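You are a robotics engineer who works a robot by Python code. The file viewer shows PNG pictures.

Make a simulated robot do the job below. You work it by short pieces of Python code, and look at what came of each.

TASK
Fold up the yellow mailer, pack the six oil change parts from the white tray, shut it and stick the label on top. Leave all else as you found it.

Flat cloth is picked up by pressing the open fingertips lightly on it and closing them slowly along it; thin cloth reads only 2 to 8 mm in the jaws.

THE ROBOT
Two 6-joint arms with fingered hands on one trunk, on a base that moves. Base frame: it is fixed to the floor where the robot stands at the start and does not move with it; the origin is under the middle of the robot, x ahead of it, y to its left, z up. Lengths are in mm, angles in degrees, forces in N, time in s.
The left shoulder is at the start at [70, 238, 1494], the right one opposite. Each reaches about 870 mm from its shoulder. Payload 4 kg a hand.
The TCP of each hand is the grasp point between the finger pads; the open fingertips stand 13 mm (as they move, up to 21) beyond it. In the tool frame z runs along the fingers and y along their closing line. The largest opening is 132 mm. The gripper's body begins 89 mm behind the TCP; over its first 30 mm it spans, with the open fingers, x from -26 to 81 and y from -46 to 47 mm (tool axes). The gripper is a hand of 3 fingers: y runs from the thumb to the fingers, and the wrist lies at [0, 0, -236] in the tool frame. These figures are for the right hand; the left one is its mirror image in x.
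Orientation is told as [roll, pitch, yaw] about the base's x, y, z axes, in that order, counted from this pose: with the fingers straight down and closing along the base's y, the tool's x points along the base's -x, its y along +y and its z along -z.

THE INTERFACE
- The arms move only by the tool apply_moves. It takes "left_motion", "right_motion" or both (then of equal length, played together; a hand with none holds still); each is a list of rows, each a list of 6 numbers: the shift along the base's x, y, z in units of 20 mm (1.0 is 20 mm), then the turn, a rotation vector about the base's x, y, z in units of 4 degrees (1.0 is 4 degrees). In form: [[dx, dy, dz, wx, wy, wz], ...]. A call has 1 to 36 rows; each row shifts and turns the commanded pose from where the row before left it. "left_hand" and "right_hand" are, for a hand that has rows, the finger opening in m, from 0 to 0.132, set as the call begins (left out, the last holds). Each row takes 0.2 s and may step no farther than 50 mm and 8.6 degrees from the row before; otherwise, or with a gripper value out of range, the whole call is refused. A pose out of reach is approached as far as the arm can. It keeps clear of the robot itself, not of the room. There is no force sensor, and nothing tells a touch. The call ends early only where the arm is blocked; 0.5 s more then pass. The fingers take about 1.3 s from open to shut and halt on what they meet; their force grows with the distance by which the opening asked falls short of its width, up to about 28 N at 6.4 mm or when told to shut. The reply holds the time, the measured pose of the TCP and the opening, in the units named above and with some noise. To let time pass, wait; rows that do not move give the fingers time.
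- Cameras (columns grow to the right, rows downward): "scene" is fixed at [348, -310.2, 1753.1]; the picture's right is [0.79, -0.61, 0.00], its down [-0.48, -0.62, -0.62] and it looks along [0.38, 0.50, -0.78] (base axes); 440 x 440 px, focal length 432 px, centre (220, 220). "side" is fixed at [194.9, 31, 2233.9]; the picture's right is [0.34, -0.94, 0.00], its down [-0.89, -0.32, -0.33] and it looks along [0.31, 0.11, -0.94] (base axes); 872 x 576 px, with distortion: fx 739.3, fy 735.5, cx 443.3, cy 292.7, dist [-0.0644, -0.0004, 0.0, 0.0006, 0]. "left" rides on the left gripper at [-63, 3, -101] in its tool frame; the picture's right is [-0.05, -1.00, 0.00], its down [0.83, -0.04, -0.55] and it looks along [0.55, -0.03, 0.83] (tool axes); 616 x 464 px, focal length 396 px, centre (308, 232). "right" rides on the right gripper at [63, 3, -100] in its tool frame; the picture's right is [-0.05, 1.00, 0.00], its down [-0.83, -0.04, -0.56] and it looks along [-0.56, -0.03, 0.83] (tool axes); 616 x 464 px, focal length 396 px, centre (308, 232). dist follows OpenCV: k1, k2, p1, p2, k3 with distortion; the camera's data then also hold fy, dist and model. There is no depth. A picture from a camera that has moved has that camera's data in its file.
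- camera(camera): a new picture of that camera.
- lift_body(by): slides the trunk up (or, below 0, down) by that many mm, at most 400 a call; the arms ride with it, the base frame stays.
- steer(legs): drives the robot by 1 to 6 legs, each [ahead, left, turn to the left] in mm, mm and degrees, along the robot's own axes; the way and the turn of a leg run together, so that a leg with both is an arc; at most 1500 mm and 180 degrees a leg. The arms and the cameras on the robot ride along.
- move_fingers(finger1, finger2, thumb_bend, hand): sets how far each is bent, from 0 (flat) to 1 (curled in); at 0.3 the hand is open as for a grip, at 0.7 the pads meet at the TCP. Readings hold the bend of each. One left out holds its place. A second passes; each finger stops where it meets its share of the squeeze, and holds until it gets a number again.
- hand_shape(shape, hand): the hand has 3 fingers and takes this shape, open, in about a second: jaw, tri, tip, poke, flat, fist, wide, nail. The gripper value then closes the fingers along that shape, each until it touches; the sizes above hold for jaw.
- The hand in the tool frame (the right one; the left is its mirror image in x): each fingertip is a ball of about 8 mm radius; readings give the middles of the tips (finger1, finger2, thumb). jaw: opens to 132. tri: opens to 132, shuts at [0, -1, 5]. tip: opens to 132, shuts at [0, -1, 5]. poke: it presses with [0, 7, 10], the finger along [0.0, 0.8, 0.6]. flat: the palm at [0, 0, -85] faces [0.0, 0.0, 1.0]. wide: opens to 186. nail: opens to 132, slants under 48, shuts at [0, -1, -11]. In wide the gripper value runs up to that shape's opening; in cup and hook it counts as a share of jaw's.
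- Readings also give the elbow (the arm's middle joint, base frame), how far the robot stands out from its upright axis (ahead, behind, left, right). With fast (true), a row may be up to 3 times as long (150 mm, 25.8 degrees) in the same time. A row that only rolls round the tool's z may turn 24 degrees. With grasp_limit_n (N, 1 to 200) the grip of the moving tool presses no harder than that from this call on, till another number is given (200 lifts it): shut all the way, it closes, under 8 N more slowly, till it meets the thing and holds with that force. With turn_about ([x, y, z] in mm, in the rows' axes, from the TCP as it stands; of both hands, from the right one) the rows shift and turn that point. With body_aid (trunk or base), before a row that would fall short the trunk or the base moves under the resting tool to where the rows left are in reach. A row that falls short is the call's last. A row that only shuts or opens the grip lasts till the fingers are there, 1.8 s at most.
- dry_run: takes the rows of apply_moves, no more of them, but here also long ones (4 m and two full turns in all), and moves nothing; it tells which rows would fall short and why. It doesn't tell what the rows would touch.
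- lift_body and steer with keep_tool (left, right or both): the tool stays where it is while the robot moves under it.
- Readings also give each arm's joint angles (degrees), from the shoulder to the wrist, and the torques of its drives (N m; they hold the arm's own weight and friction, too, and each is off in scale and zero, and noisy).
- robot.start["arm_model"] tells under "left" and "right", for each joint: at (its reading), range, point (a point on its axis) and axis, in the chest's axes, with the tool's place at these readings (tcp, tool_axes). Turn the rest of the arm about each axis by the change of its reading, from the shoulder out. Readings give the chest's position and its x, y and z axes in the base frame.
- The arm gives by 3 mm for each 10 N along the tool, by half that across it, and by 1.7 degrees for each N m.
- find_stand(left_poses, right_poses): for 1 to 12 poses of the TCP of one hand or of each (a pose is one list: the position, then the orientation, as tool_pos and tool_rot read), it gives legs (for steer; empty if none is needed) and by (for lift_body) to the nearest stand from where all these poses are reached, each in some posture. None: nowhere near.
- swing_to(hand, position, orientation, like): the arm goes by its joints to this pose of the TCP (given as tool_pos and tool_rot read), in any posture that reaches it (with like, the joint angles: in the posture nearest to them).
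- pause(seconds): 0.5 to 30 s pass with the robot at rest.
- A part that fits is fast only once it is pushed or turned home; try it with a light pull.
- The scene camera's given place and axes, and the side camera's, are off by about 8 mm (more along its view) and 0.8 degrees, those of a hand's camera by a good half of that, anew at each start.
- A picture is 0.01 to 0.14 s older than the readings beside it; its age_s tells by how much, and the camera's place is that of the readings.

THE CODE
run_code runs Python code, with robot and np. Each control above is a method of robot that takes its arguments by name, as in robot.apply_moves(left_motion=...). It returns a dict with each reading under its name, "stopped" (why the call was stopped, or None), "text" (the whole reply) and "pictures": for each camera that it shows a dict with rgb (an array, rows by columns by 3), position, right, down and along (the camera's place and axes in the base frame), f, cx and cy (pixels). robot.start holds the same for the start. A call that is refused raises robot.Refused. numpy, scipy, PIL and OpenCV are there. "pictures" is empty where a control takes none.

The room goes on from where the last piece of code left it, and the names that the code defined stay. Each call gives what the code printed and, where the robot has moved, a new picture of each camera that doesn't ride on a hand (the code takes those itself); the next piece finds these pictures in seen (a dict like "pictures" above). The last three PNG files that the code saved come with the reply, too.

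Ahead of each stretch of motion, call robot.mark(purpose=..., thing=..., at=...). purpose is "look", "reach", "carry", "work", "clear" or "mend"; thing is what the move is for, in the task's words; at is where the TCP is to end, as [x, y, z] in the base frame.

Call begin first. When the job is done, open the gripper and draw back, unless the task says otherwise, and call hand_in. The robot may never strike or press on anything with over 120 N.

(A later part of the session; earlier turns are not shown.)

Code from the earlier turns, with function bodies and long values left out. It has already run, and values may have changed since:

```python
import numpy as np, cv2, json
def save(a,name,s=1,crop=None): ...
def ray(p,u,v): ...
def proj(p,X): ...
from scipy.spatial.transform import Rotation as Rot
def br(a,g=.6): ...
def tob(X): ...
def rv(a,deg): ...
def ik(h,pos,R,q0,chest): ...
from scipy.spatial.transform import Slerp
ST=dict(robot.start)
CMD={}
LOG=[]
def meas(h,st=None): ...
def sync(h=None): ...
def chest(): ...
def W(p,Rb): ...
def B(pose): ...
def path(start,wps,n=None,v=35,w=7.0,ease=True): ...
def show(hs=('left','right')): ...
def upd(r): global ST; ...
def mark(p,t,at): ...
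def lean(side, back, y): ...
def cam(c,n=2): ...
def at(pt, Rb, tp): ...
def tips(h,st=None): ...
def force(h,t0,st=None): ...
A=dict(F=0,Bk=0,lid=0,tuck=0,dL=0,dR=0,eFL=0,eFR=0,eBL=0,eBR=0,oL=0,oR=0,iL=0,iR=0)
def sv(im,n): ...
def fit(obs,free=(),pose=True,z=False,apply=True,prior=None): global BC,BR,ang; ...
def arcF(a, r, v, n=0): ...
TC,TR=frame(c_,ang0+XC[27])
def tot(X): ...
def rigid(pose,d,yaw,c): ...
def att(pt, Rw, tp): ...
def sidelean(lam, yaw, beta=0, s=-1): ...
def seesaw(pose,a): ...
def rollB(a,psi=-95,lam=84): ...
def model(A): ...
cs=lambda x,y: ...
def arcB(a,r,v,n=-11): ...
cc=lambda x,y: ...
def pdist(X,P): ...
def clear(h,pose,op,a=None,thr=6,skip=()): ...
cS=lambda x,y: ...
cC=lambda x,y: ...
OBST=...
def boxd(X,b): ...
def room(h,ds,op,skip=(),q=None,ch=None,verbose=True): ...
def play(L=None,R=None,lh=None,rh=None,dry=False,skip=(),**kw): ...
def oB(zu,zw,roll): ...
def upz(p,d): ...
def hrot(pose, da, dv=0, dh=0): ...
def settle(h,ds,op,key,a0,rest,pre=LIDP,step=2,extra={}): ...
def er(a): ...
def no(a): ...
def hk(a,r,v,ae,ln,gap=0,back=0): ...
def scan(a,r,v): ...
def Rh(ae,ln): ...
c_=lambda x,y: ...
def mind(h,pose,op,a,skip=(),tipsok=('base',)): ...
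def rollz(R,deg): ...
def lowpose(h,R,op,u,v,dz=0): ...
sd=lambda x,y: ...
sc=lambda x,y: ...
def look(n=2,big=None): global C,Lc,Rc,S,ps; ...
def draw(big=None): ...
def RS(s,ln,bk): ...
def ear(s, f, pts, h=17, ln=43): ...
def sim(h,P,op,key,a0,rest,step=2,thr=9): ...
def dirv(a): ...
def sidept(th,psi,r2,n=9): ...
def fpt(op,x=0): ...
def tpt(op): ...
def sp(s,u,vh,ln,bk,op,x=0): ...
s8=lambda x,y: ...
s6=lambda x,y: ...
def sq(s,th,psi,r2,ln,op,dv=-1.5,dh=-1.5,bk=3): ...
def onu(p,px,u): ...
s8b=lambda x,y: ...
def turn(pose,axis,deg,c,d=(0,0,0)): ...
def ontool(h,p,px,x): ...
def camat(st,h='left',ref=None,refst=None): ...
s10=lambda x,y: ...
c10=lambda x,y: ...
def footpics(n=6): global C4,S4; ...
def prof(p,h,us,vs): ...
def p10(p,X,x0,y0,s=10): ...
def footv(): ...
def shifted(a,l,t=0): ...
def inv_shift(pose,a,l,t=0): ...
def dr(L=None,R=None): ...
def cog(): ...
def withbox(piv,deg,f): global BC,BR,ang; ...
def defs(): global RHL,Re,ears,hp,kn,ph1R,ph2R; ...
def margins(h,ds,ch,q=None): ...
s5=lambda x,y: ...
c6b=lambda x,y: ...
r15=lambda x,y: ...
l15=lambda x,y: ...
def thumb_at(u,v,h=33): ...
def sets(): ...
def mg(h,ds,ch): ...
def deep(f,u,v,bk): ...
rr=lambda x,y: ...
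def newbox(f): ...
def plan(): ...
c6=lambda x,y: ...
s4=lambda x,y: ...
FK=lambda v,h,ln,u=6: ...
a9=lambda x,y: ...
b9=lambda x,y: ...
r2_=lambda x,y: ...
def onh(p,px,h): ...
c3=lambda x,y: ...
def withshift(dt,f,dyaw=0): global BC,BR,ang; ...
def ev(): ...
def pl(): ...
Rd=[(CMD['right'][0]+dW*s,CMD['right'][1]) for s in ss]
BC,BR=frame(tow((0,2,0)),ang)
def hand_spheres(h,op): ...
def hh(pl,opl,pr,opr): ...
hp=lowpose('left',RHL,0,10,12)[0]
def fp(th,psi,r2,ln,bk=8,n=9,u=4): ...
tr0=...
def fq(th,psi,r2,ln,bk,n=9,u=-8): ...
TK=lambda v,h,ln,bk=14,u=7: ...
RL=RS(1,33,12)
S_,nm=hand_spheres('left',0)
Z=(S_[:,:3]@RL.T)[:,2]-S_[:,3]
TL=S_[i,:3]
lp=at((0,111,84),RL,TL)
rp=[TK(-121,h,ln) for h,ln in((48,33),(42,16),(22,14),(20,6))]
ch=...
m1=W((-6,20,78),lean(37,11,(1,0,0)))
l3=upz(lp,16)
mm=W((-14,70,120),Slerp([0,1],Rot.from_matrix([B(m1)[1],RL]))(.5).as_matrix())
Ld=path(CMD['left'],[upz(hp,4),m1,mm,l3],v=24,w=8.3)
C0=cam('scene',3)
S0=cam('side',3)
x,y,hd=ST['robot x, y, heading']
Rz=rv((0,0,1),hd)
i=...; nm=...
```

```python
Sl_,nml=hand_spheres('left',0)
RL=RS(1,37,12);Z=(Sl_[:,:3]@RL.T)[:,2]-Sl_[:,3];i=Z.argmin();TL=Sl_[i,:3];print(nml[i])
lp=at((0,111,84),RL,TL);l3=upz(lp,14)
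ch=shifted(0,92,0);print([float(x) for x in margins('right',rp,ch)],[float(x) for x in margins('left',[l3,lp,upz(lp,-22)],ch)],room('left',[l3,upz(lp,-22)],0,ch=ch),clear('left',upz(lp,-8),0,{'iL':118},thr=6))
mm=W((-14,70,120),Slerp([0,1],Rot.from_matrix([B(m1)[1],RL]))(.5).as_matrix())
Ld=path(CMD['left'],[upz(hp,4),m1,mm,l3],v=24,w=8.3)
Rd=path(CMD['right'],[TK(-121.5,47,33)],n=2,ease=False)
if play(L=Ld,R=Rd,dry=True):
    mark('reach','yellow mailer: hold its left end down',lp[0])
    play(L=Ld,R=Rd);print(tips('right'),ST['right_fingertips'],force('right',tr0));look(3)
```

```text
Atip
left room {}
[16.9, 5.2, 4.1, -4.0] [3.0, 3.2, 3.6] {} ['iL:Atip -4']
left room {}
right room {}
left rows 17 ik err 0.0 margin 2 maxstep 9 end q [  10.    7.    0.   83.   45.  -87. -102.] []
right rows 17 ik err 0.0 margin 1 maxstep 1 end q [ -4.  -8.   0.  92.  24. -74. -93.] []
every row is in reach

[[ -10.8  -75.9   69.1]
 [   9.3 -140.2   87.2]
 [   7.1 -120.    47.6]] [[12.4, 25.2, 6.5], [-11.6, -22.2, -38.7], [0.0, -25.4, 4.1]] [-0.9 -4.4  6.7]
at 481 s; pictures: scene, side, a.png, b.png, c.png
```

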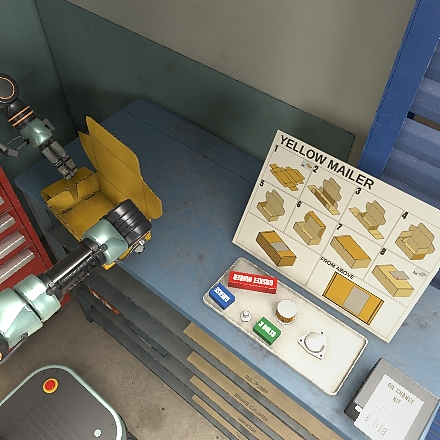

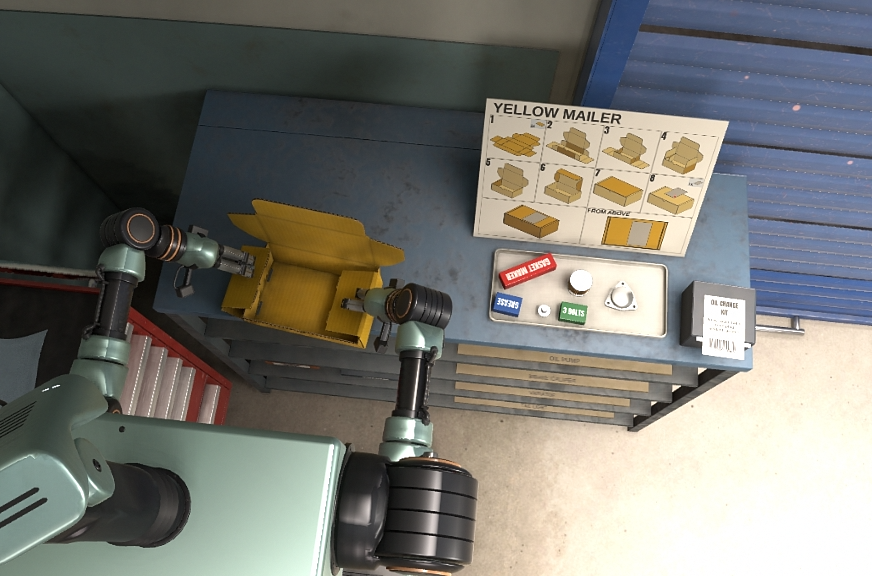

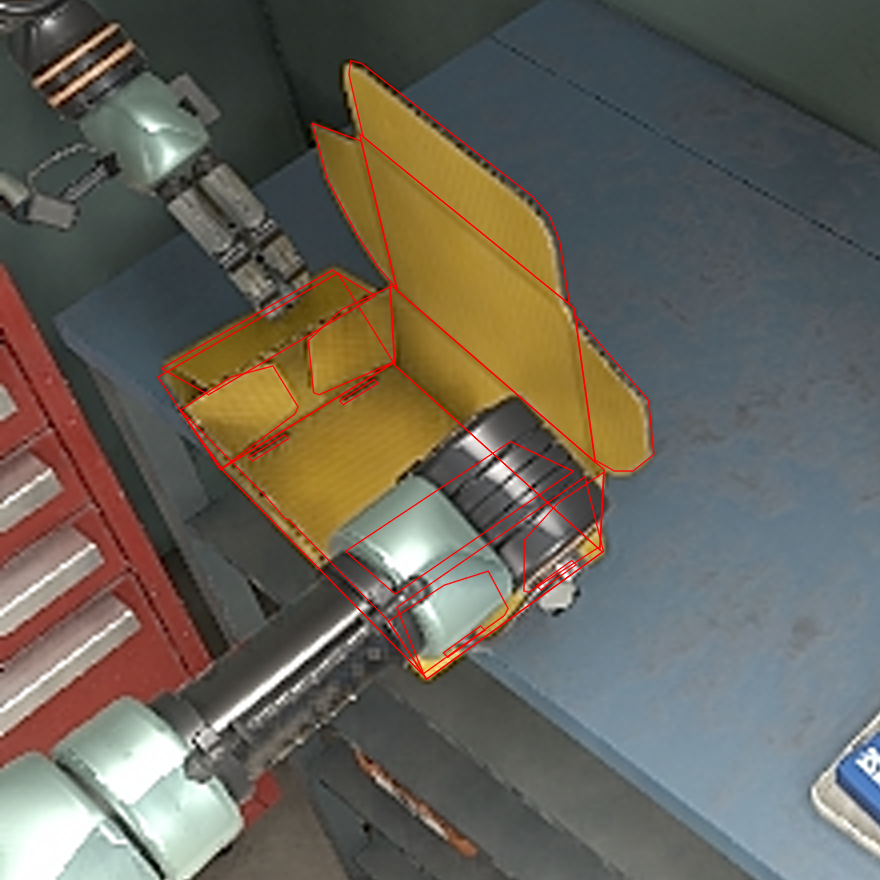

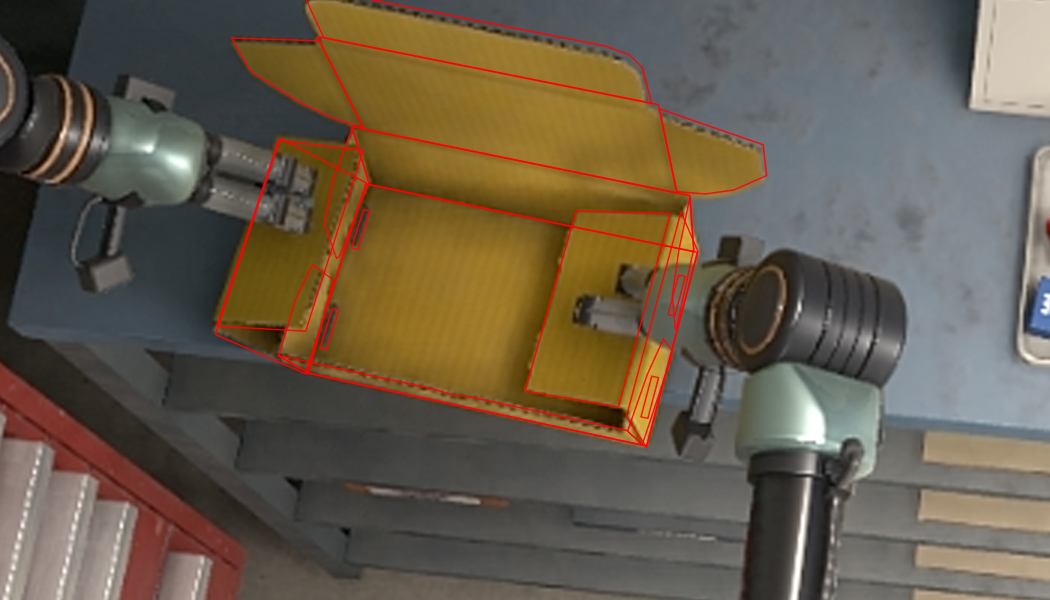

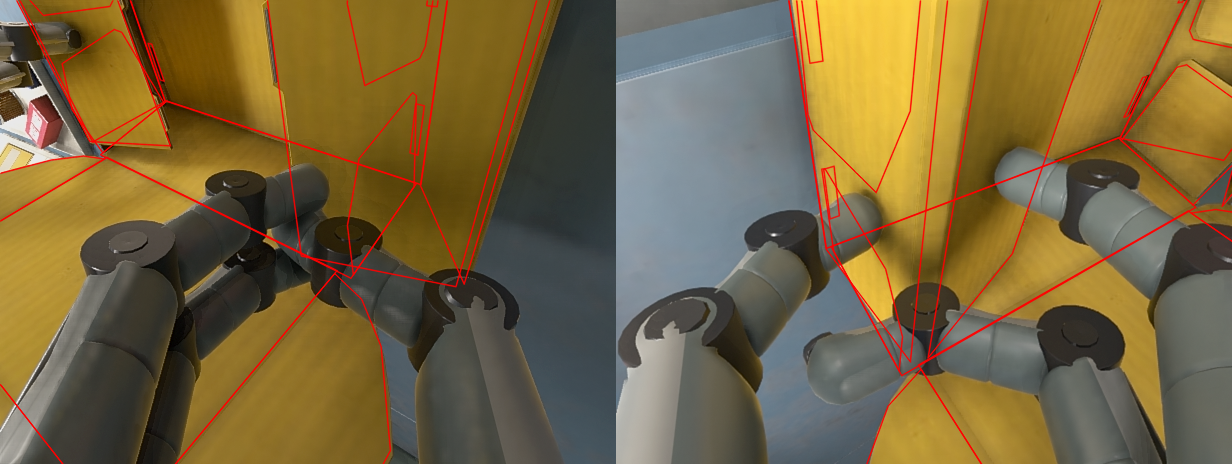

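```python
mark('work','yellow mailer: fold the right inner wall over',CMD['right'][0])
r=upd(robot.steer(legs=[[0,96,0]],keep_tool='both'));print(r['text'][:200],ST['robot x, y, heading'])
show();sync();print(tips('right'),ST['right_fingertips'],force('right',tr0),tips('left'))
print([float(x) for x in margins('right',rp,chest())],[float(x) for x in margins('left',[l3,lp,upz(lp,-22)],chest())])
look(3)
```

```text
time_s: 483.4
left_tool_pos: [526.9, 518.9, 987.7]
left_tool_rot: [36.7, 12.2, -172.8]
left_width: 0.0
left_shape: jaw
left_bend: [0.74, 0.76, 0.75]
left_fingertips: [[-11.8, -1.2, 3.0], [11.9, -4.6,  [62.4, 353.3, 13.9]
left box pos [ 12.4 111.5 105.1] meas-cmd [ 1.4 -3.1  1.5] rot dev [-0.3 -0.2 -0.2] w 0.0 jaw q [8.8, -7.1, 0.0, 84.4, 30.8, -86.5, -100.2] tq [9.25, -1.95, -0.11, 6.14, 0.53, 0.02, -0.01]
right box pos [   2.4 -103.2   63.4] meas-cmd [-0.4 -1.  -0.1] rot dev [ 0.2  0.2 -0.2] w 36.0 fingers q [-4.0, 8.5, 0.0, 93.0, 40.4, -73.6, -91.8] tq [5.49, 2.35, -0.33, 4.67, -0.08, 0.28, -0.07]
[[ -11.4  -78.4   68.3]
 [   7.9 -145.    90.6]
 [   6.5 -121.7   47.4]] [[12.4, 25.2, 6.5], [-12.0, -21.9, -43.5], [-0.2, -24.5, 4.0]] [0.9 3.4 0.9] [[  1.6 110.7  99.6]
 [ 24.8 114.7 104.4]
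 [ 12.3 111.3 104.8]]
[17.2, 5.5, 4.4, -4.0] [2.8, 3.0, 3.4]
at 483 s; pictures: scene, side, a.png, b.png, c.png
```

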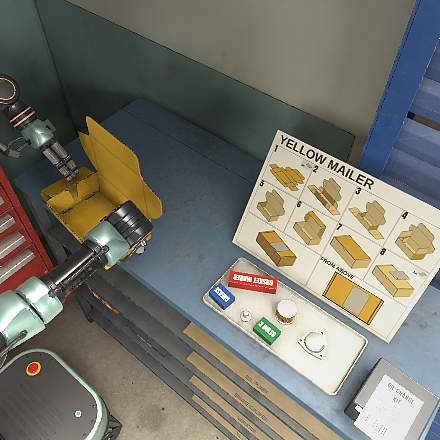

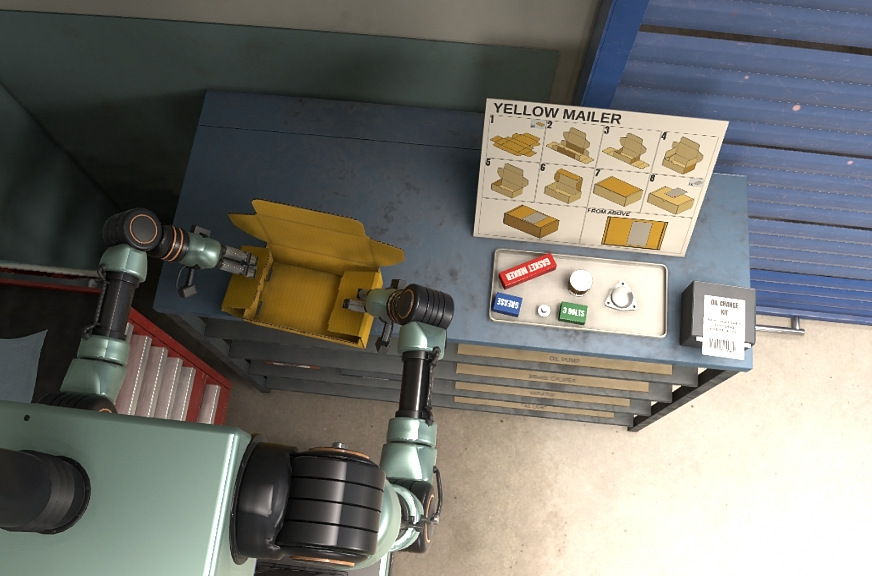

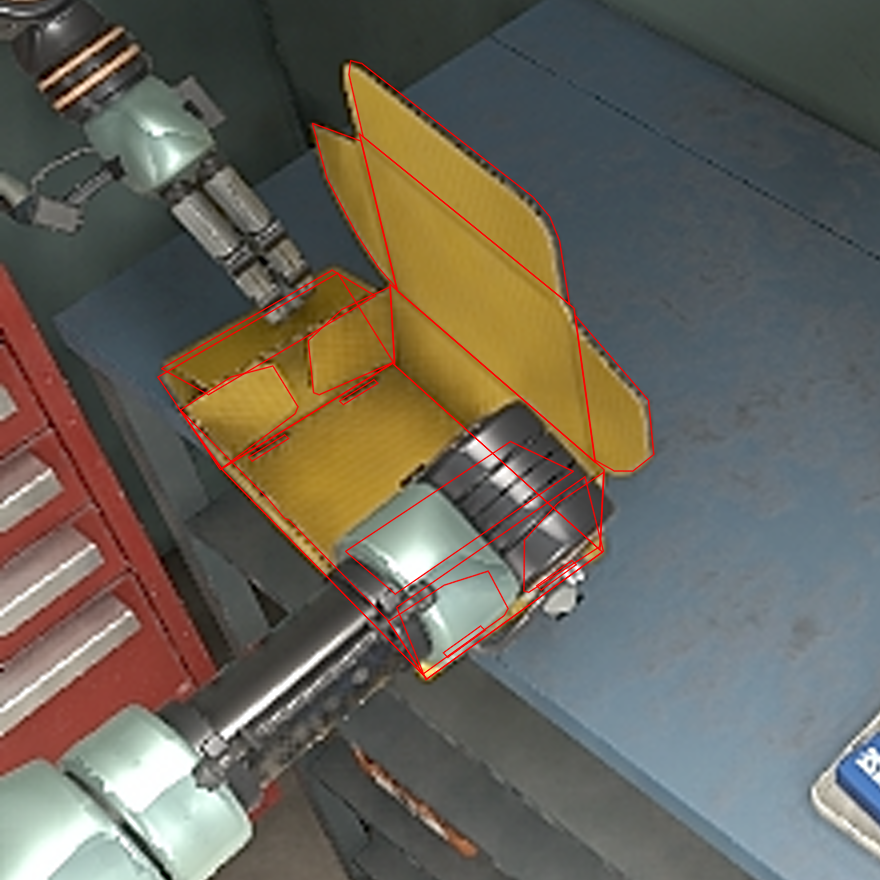

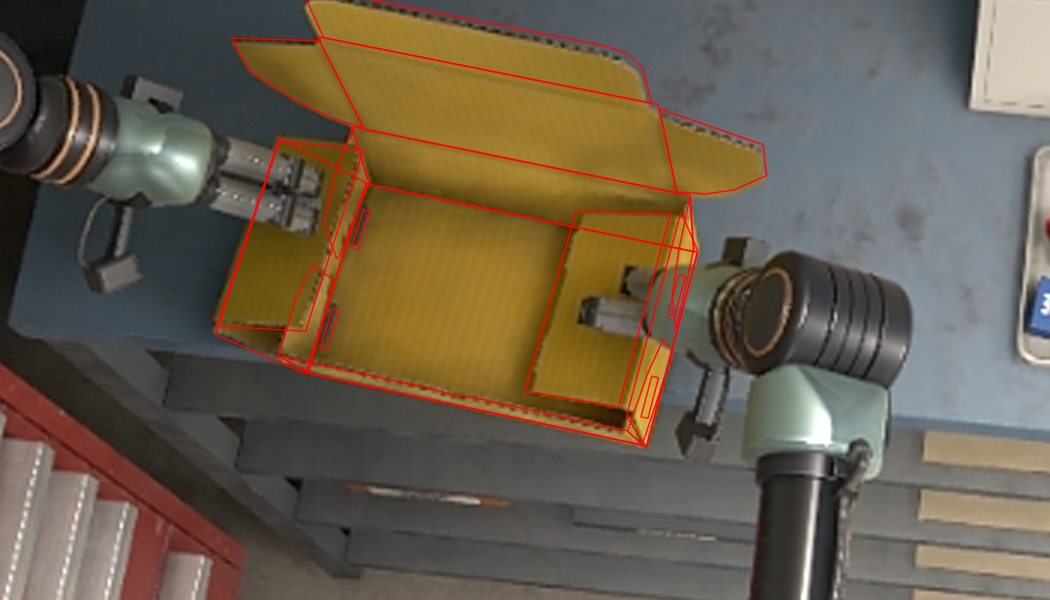

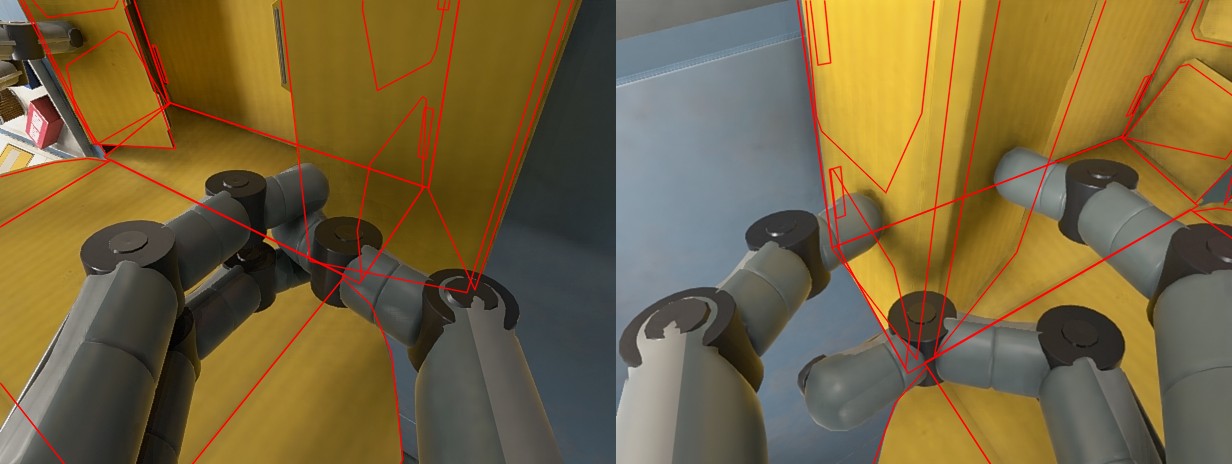

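```python
RL=RS(1,37,2);Z=(Sl_[:,:3]@RL.T)[:,2]-Sl_[:,3];TL=np.array((0,-2,3.))
lp=at((2,112,85),RL,TL);l4=upz(lp,-14)
Ld=path(CMD['left'],[upz(lp,3),(*l4,5)],v=12)
print([clear('left',d,0,thr=6) for d in Ld[:4]],margins('left',Ld,chest()))
if play(L=Ld,dry=True):
    mark('work','yellow mailer: hold its left end down',l4[0])
    play(L=Ld[:-4]);tl0=np.array(ST['left_joint torques']);play(L=Ld[-4:])
    A.update(Bk=91,F=91,iL=118,oR=91,iR=112);show();print(tips('left'),force('left',tl0),tips('right'));look(3)
```

```text
[[], ['iL:Atip 0'], ['iL:Atip -5'], ['iL:Atip -9']] [np.float64(2.6), np.float64(3.0), np.float64(3.0), np.float64(3.1), np.float64(3.2), np.float64(3.2)]
left room {}
left rows 6 ik err 0.0 margin 3 maxstep 5 end q [ 14.  -6.   0.  73.  31. -89. -97.] []
every row is in reach

left box pos [  1.2 109.7  83.3] meas-cmd [-0.7 -2.5  8.7] rot dev [-0.5  0.  -0.3] w 0.0 jaw q [14.2, -6.3, 0.0, 73.9, 31.3, -90.2, -96.2] tq [4.11, 2.7, -0.1, 0.04, -2.53, 1.56, -0.26]
right box pos [   3.2 -104.1   64.1] meas-cmd [ 0.8 -0.9  0.7] rot dev [ 0.3  0.1 -0. ] w 36.2 fingers q [-3.7, 8.5, 0.0, 92.6, 40.5, -73.6, -91.7] tq [5.14, 1.8, -0.18, 4.6, 0.05, -0.25, -0.06]
[[-11.4 106.9  81.6]
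 [ 13.2 112.9  80.4]
 [  1.  109.6  83.1]] [-6.7 -0.3 22.8] [[ -10.6  -79.3   69.1]
 [   8.8 -146.    91. ]
 [   6.8 -123.2   48.4]]
at 485 s; pictures: scene, side, a.png, b.png, c.png
```

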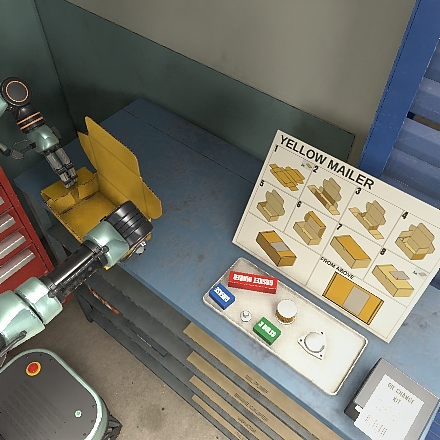

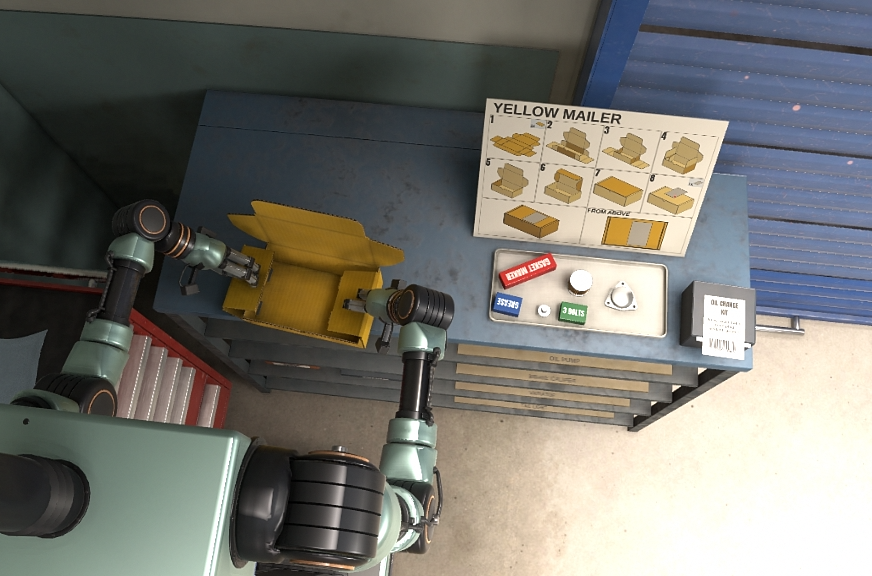

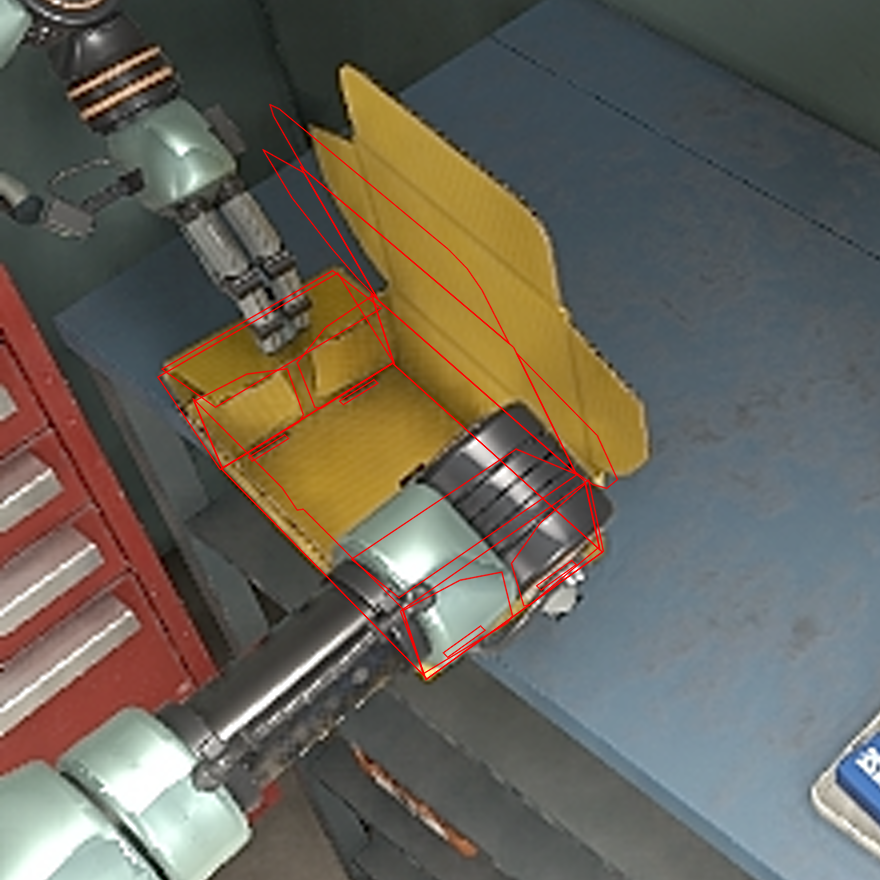

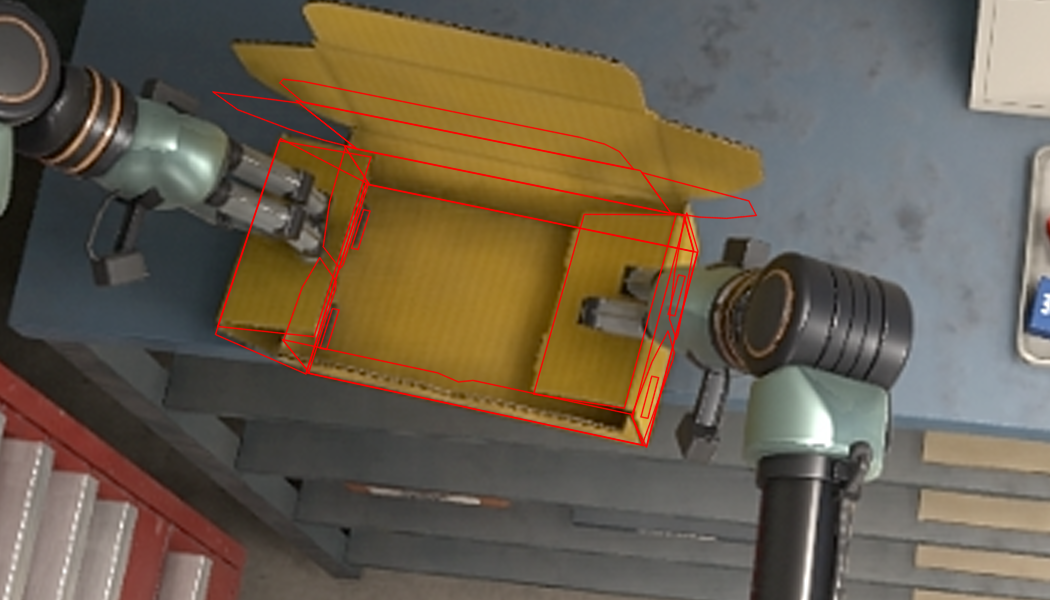

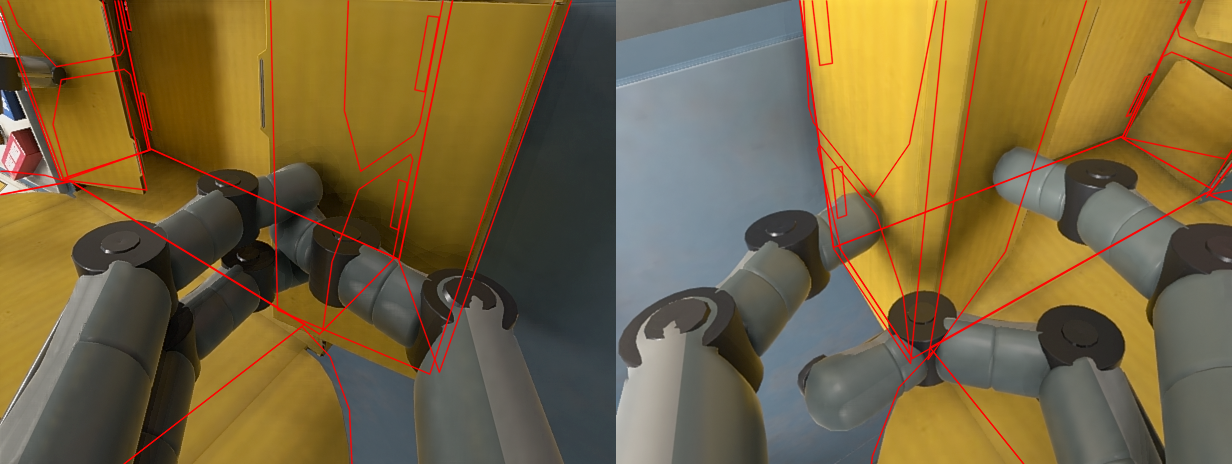

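```python
A.update(Bk=79.5,F=82.5,iL=110,oL=50,lid=9,oR=91,iR=112)
for ln,h0,ro in((54,37,-4),(54,42,-4),(56,42,-6),(58,42,-4)):
    RV_L=rollz(lean(ln,1.5,(1,0,0)),ro);lc=W((1.5,103,h0),RV_L)
    print(ln,h0,ro,[(B(lc)[0]+B(lc)[1]@np.array(t)).round() for t in((-12,75,5),(12,92,-6),(0,-77,3))],margins('left',[lc],chest()))
    print('   open',clear('left',lc,170,thr=5),'shut',clear('left',lc,136,{'F':92,'Bk':92},thr=4),room('left',[lc,W((1.5,190,h0+14),RV_L)],170,verbose=False))
```

```text
54 37 -4 [array([77., 96., 40.]), array([ 92., 120.,  26.]), array([-75.,  96.,  39.])] [np.float64(8.6)]
   open ['F:T2 -0', 'Bk:A2 1', 'dL:A1 3', 'eFL:T2 -0', 'eBL:A2 1', 'oL:B1 -8', 'iL:B1 -7'] shut ['F:T2 -8', 'Bk:A2 -4', 'dL:A1 2', 'eFL:T2 -7', 'eBL:A2 -4', 'oL:B1 -9', 'iL:T1 -10'] {}
54 42 -4 [array([77., 96., 45.]), array([ 92., 120.,  31.]), array([-75.,  96.,  44.])] [np.float64(8.6)]
   open ['F:T2 -1', 'Bk:A2 0', 'dL:A1 -1', 'eFL:T2 -1', 'eBL:A2 0', 'oL:B1 -5', 'iL:B1 -8'] shut ['F:T2 -8', 'Bk:A2 -4', 'dL:A1 -1', 'eFL:T2 -7', 'eBL:A2 -4', 'oL:B1 -5', 'iL:B1 -12'] {}
56 42 -6 [array([77., 97., 43.]), array([ 92., 121.,  28.]), array([-75.,  95.,  46.])] [np.float64(9.1)]
   open ['F:T2 -2', 'Bk:A2 3', 'dL:A1 3', 'eFL:T2 -2', 'eBL:A2 2', 'oL:B1 -9', 'iL:B1 -7'] shut ['F:T2 -8', 'Bk:A2 -3', 'dL:A1 3', 'eFL:T2 -7', 'eBL:A2 -3', 'oL:B1 -9', 'iL:T1 -10'] {}
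58 42 -4 [array([77., 96., 46.]), array([ 92., 119.,  30.]), array([-75.,  97.,  44.])] [np.float64(9.6)]
   open ['F:T2 0', 'Bk:A2 2', 'dL:A1 1', 'eFL:T2 0', 'eBL:A2 1', 'oL:B1 -8', 'iL:B1 -7'] shut ['F:T2 -7', 'Bk:A2 -4', 'dL:A1 2', 'eFL:T2 -7', 'eBL:A2 -3', 'oL:B1 -9', 'iL:T1 -12'] {}
at 485 s; pictures: none, as the robot has not moved
```

```python
Lc=cam('left',6)
save(br(Lc['rgb'],.7),'a.png',8,(235,30,310,150))
M,T=model(A);print(tob(Lc['position']))
Tp=T['iL'];Ti=np.linalg.inv(Tp)
def onpanel(p,px,Tp,off=0):
    o,d=ray(p,*px);o=tob(o);d=d@BR;o=(np.linalg.inv(Tp)@np.r_[o,1])[:3];d=Tp[:3,:3].T@d;return o+d*(off-o[2])/d[2]
A['iL']=116;M,T=model(A)
for px in((272,20),(260,60),(262,60),(265,60),(260,120),(273,150)):print(px,onpanel(Lc,px,T['iL'],-2).round(1))
```

```text
[-66.8 172.6 164.6]
(272, 20) [-52.4 253.6  -2. ]
(260, 60) [-42.2 257.6  -2. ]
(262, 60) [-42.2 257.   -2. ]
(265, 60) [-42.3 256.   -2. ]
(260, 120) [-24.9 258.4  -2. ]
(273, 150) [-15.9 254.2  -2. ]
at 485 s; pictures: a.png
```

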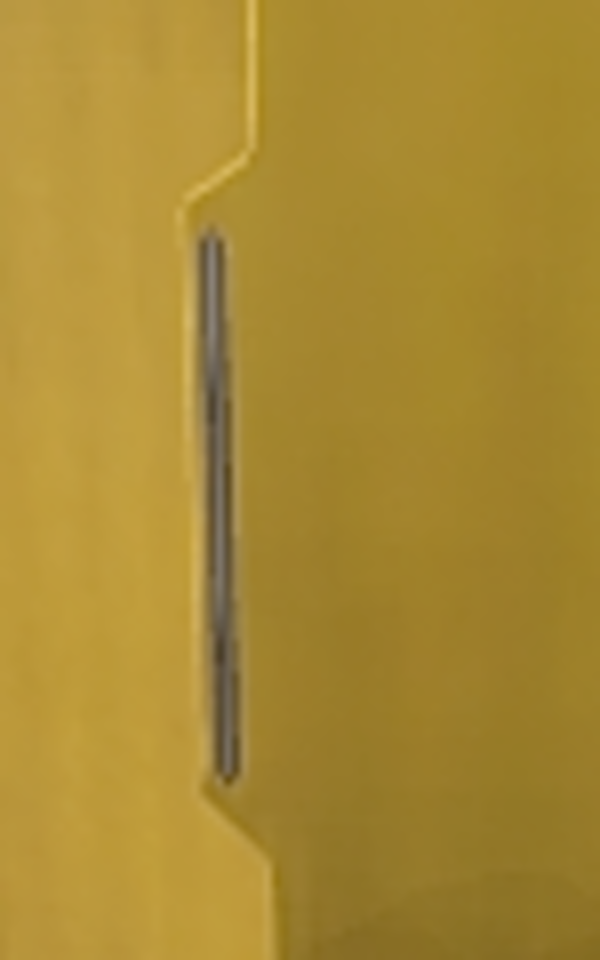

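```python
A.update(iL=110)
RV_L=rollz(lean(54,1.5,(1,0,0)),-7);lc=W((1.5,103,46),RV_L);ax_=-RV_L[:,2]
lpre=W(np.array((1.5,103,46))+92*ax_,RV_L)
print([(B(lc)[0]+RV_L@np.array(t)).round() for t in((-12,75,5),(12,92,-6),(0,-77,3))],clear('left',lc,176,thr=3),clear('left',lpre,186,thr=10))
lm=W((0,140,118),Slerp([0,1],Rot.from_matrix([RL,RV_L]))(.4).as_matrix())
Ld=path(CMD['left'],[(*upz(lp,12),14),lm,lpre],v=24,w=8.3)
print([clear('left',d,min(100,12*i),thr=6) for i,d in enumerate(Ld)][2:])
print(margins('left',Ld+[lc],chest()),ik('left',*lc,ST['left_joint angles'],chest())[0].round())
if play(L=Ld+path(lpre,[lc],v=18),dry=True):
    mark('reach','yellow mailer: hold front and back wall upright',lc[0])
    play(L=Ld[:5]);play(L=Ld[5:],lh=110)
    r=upd(robot.hand_shape(shape='wide',hand='left'));print(ST['left_fingertips'],tips('right'))
    look(3)
```

```text
[array([77., 98., 46.]), array([ 91., 123.,  32.]), array([-75.,  94.,  51.])] ['F:T2 -1', 'dL:A1 0', 'eFL:T2 -1', 'oL:B1 -5', 'iL:B1 -5'] []
[['iL:Ttip 5'], [], [], [], [], [], [], [], [], [], [], [], []]
[np.float64(3.4), np.float64(3.2), np.float64(3.9), np.float64(5.1), np.float64(6.4), np.float64(7.7), np.float64(9.1), np.float64(10.3), np.float64(11.4), np.float64(12.6), np.float64(13.6), np.float64(14.7), np.float64(15.6), np.float64(16.6), np.float64(17.0), np.float64(8.6)] [ 22.  -1.   0.  47.  54. -82. -14.]
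left room {}
left rows 22 ik err 0.0 margin 3 maxstep 8 end q [ 22.  -1.   0.  47.  54. -82. -14.] []
every row is in reach

[[-12.3, 99.3, -10.5], [12.2, 101.5, -12.0], [0.2, -101.5, -15.1]] [[  -9.7  -77.5   67.5]
 [   9.8 -144.2   89.5]
 [   7.8 -121.4   46.8]]
at 490 s; pictures: scene, side, a.png, b.png, c.png
```

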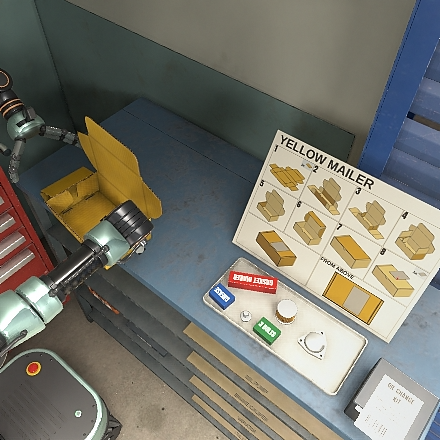

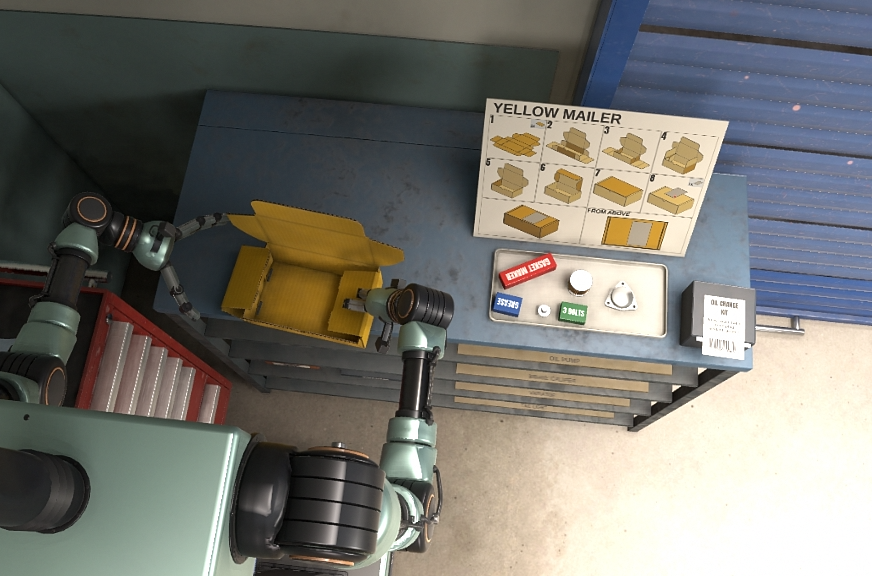

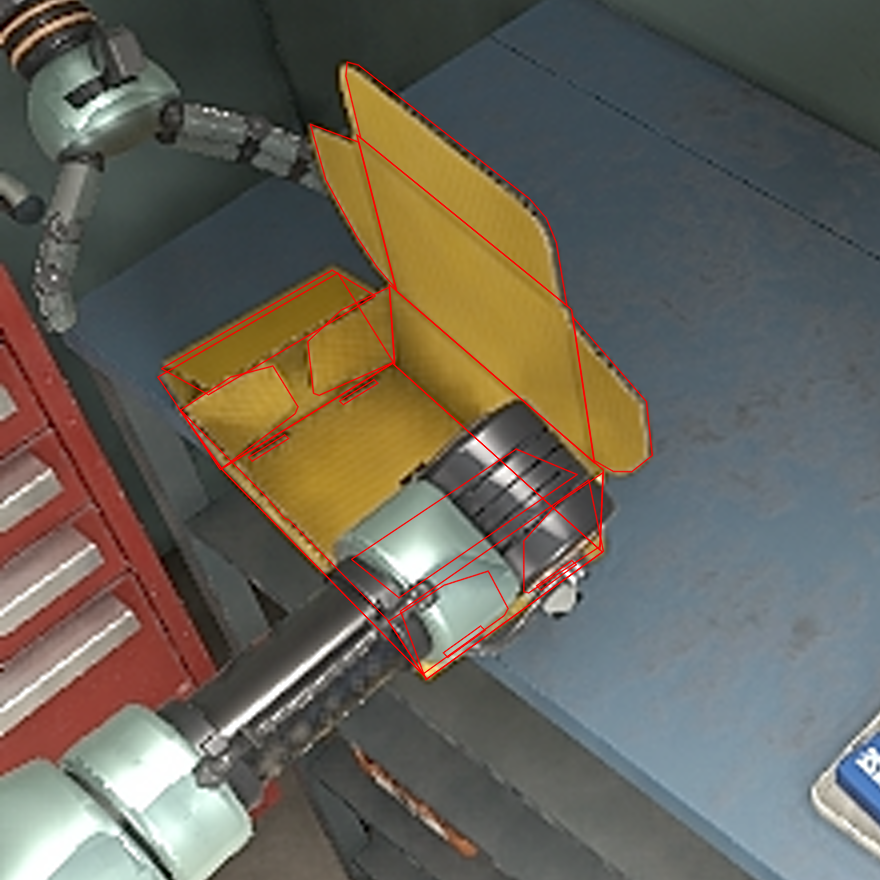

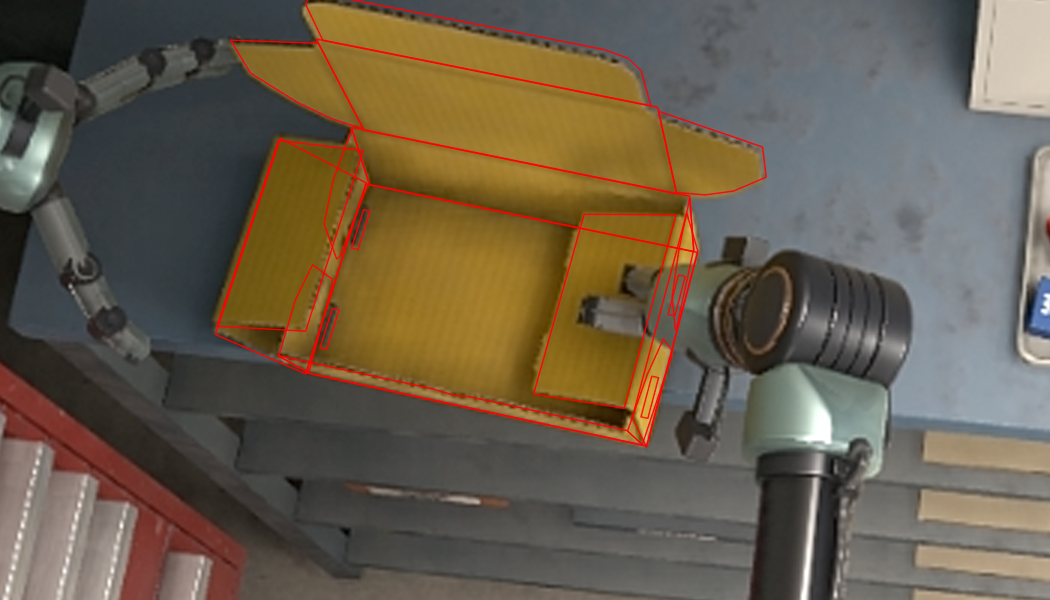

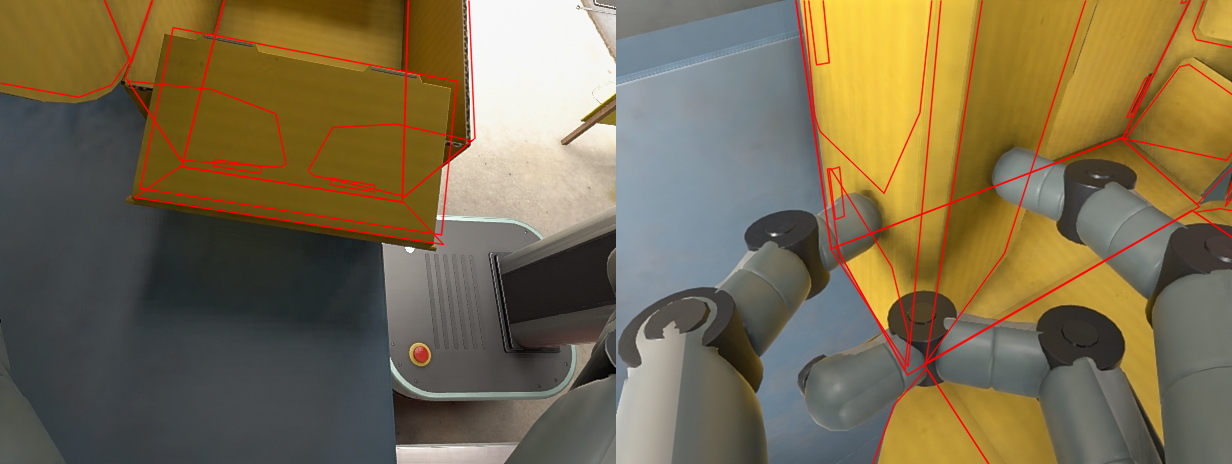

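```python
lc=W((3.5,104.5,44.5),RV_L)
Ld=path(CMD['left'],[W(np.array((3.5,104.5,44.5))+40*ax_+(0,0,1),RV_L),(*lc,10)],v=18)
play(L=Ld);show();print(tips('left'),tips('right'));look(3)
```

```text
left box pos [  3.9 104.8  43.6] meas-cmd [ 0.4  0.3 -0.9] rot dev [ 0.5 -0.2 -0.1] w 185.2 wide q [21.1, -0.9, 0.0, 48.5, 53.3, -81.8, -13.4] tq [9.29, -2.05, -0.1, 3.98, 0.33, -0.66, 0.01]
right box pos [   4.2 -102.3   62.5] meas-cmd [ 1.7  0.9 -0.9] rot dev [0.2 0.2 0. ] w 36.0 fingers q [-4.0, 8.6, 0.0, 93.1, 40.5, -73.7, -91.6] tq [5.7, 2.16, -0.04, 4.83, 0.23, 0.2, -0.07]
[[103.8 114.1  51.3]
 [103.3 131.5  32.9]
 [-97.8 109.6  61.1]] [[  -9.7  -77.5   67.5]
 [   9.8 -144.2   89.5]
 [   7.8 -121.4   46.8]]
at 492 s; pictures: scene, side, a.png, b.png, c.png
```

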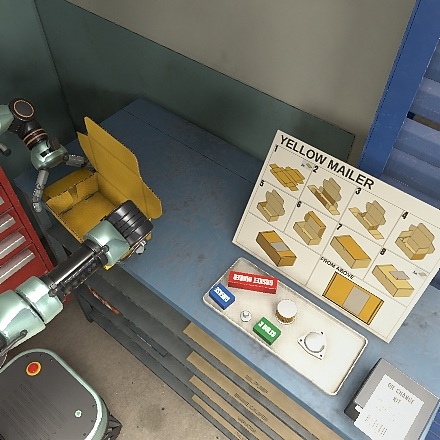

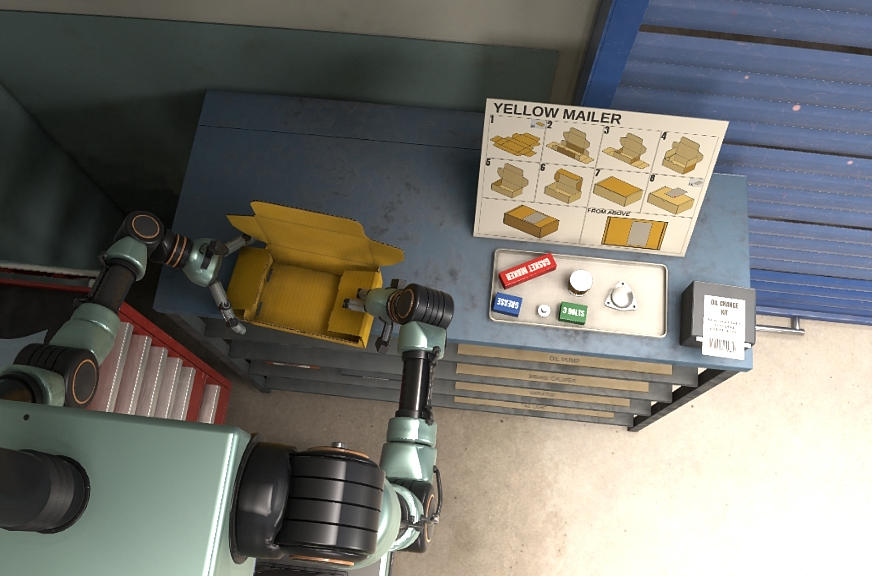

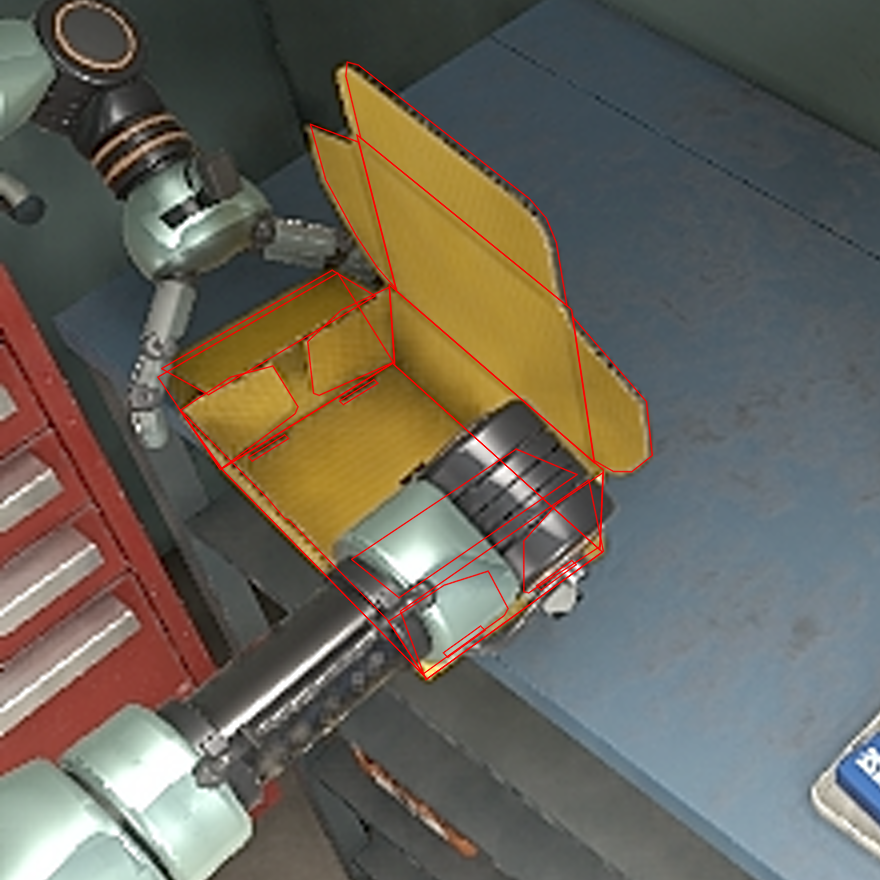

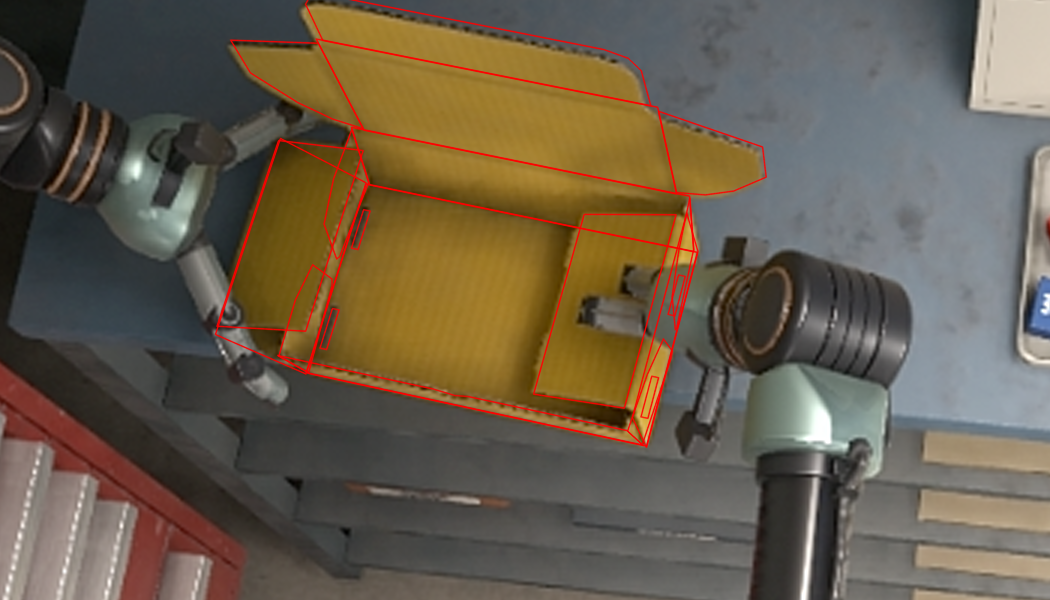

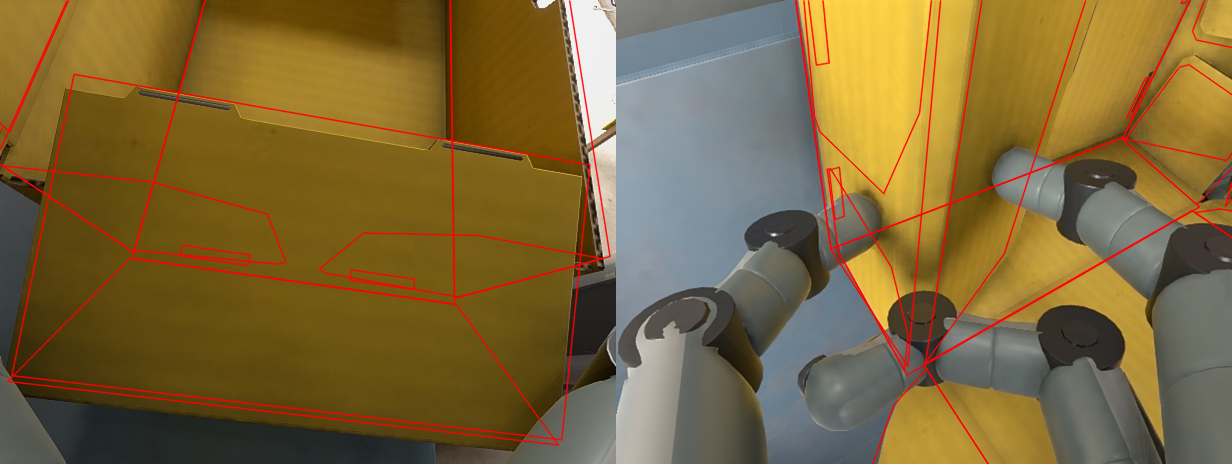

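```python
mark('work','yellow mailer: hold front and back wall upright',lc[0])
r=upd(robot.move_fingers(finger1=0.3,thumb_bend=0.3,hand='left'))
A.update(F=91,Bk=91);print(tips('left'),ST['left_fingertips'],tips('right'));look(3)
```

```text
[[ 81.7 102.9  46.3]
 [ 99.5 129.5  33.6]
 [-75.5  98.   52. ]] [[-11.5, 78.8, 2.9], [12.1, 99.7, -10.9], [0.1, -78.1, 3.1]] [[  -8.8  -78.3   67.8]
 [   9.3 -144.4   90.1]
 [   7.6 -122.6   45.4]]
at 494 s; pictures: scene, side, a.png, b.png, c.png
```

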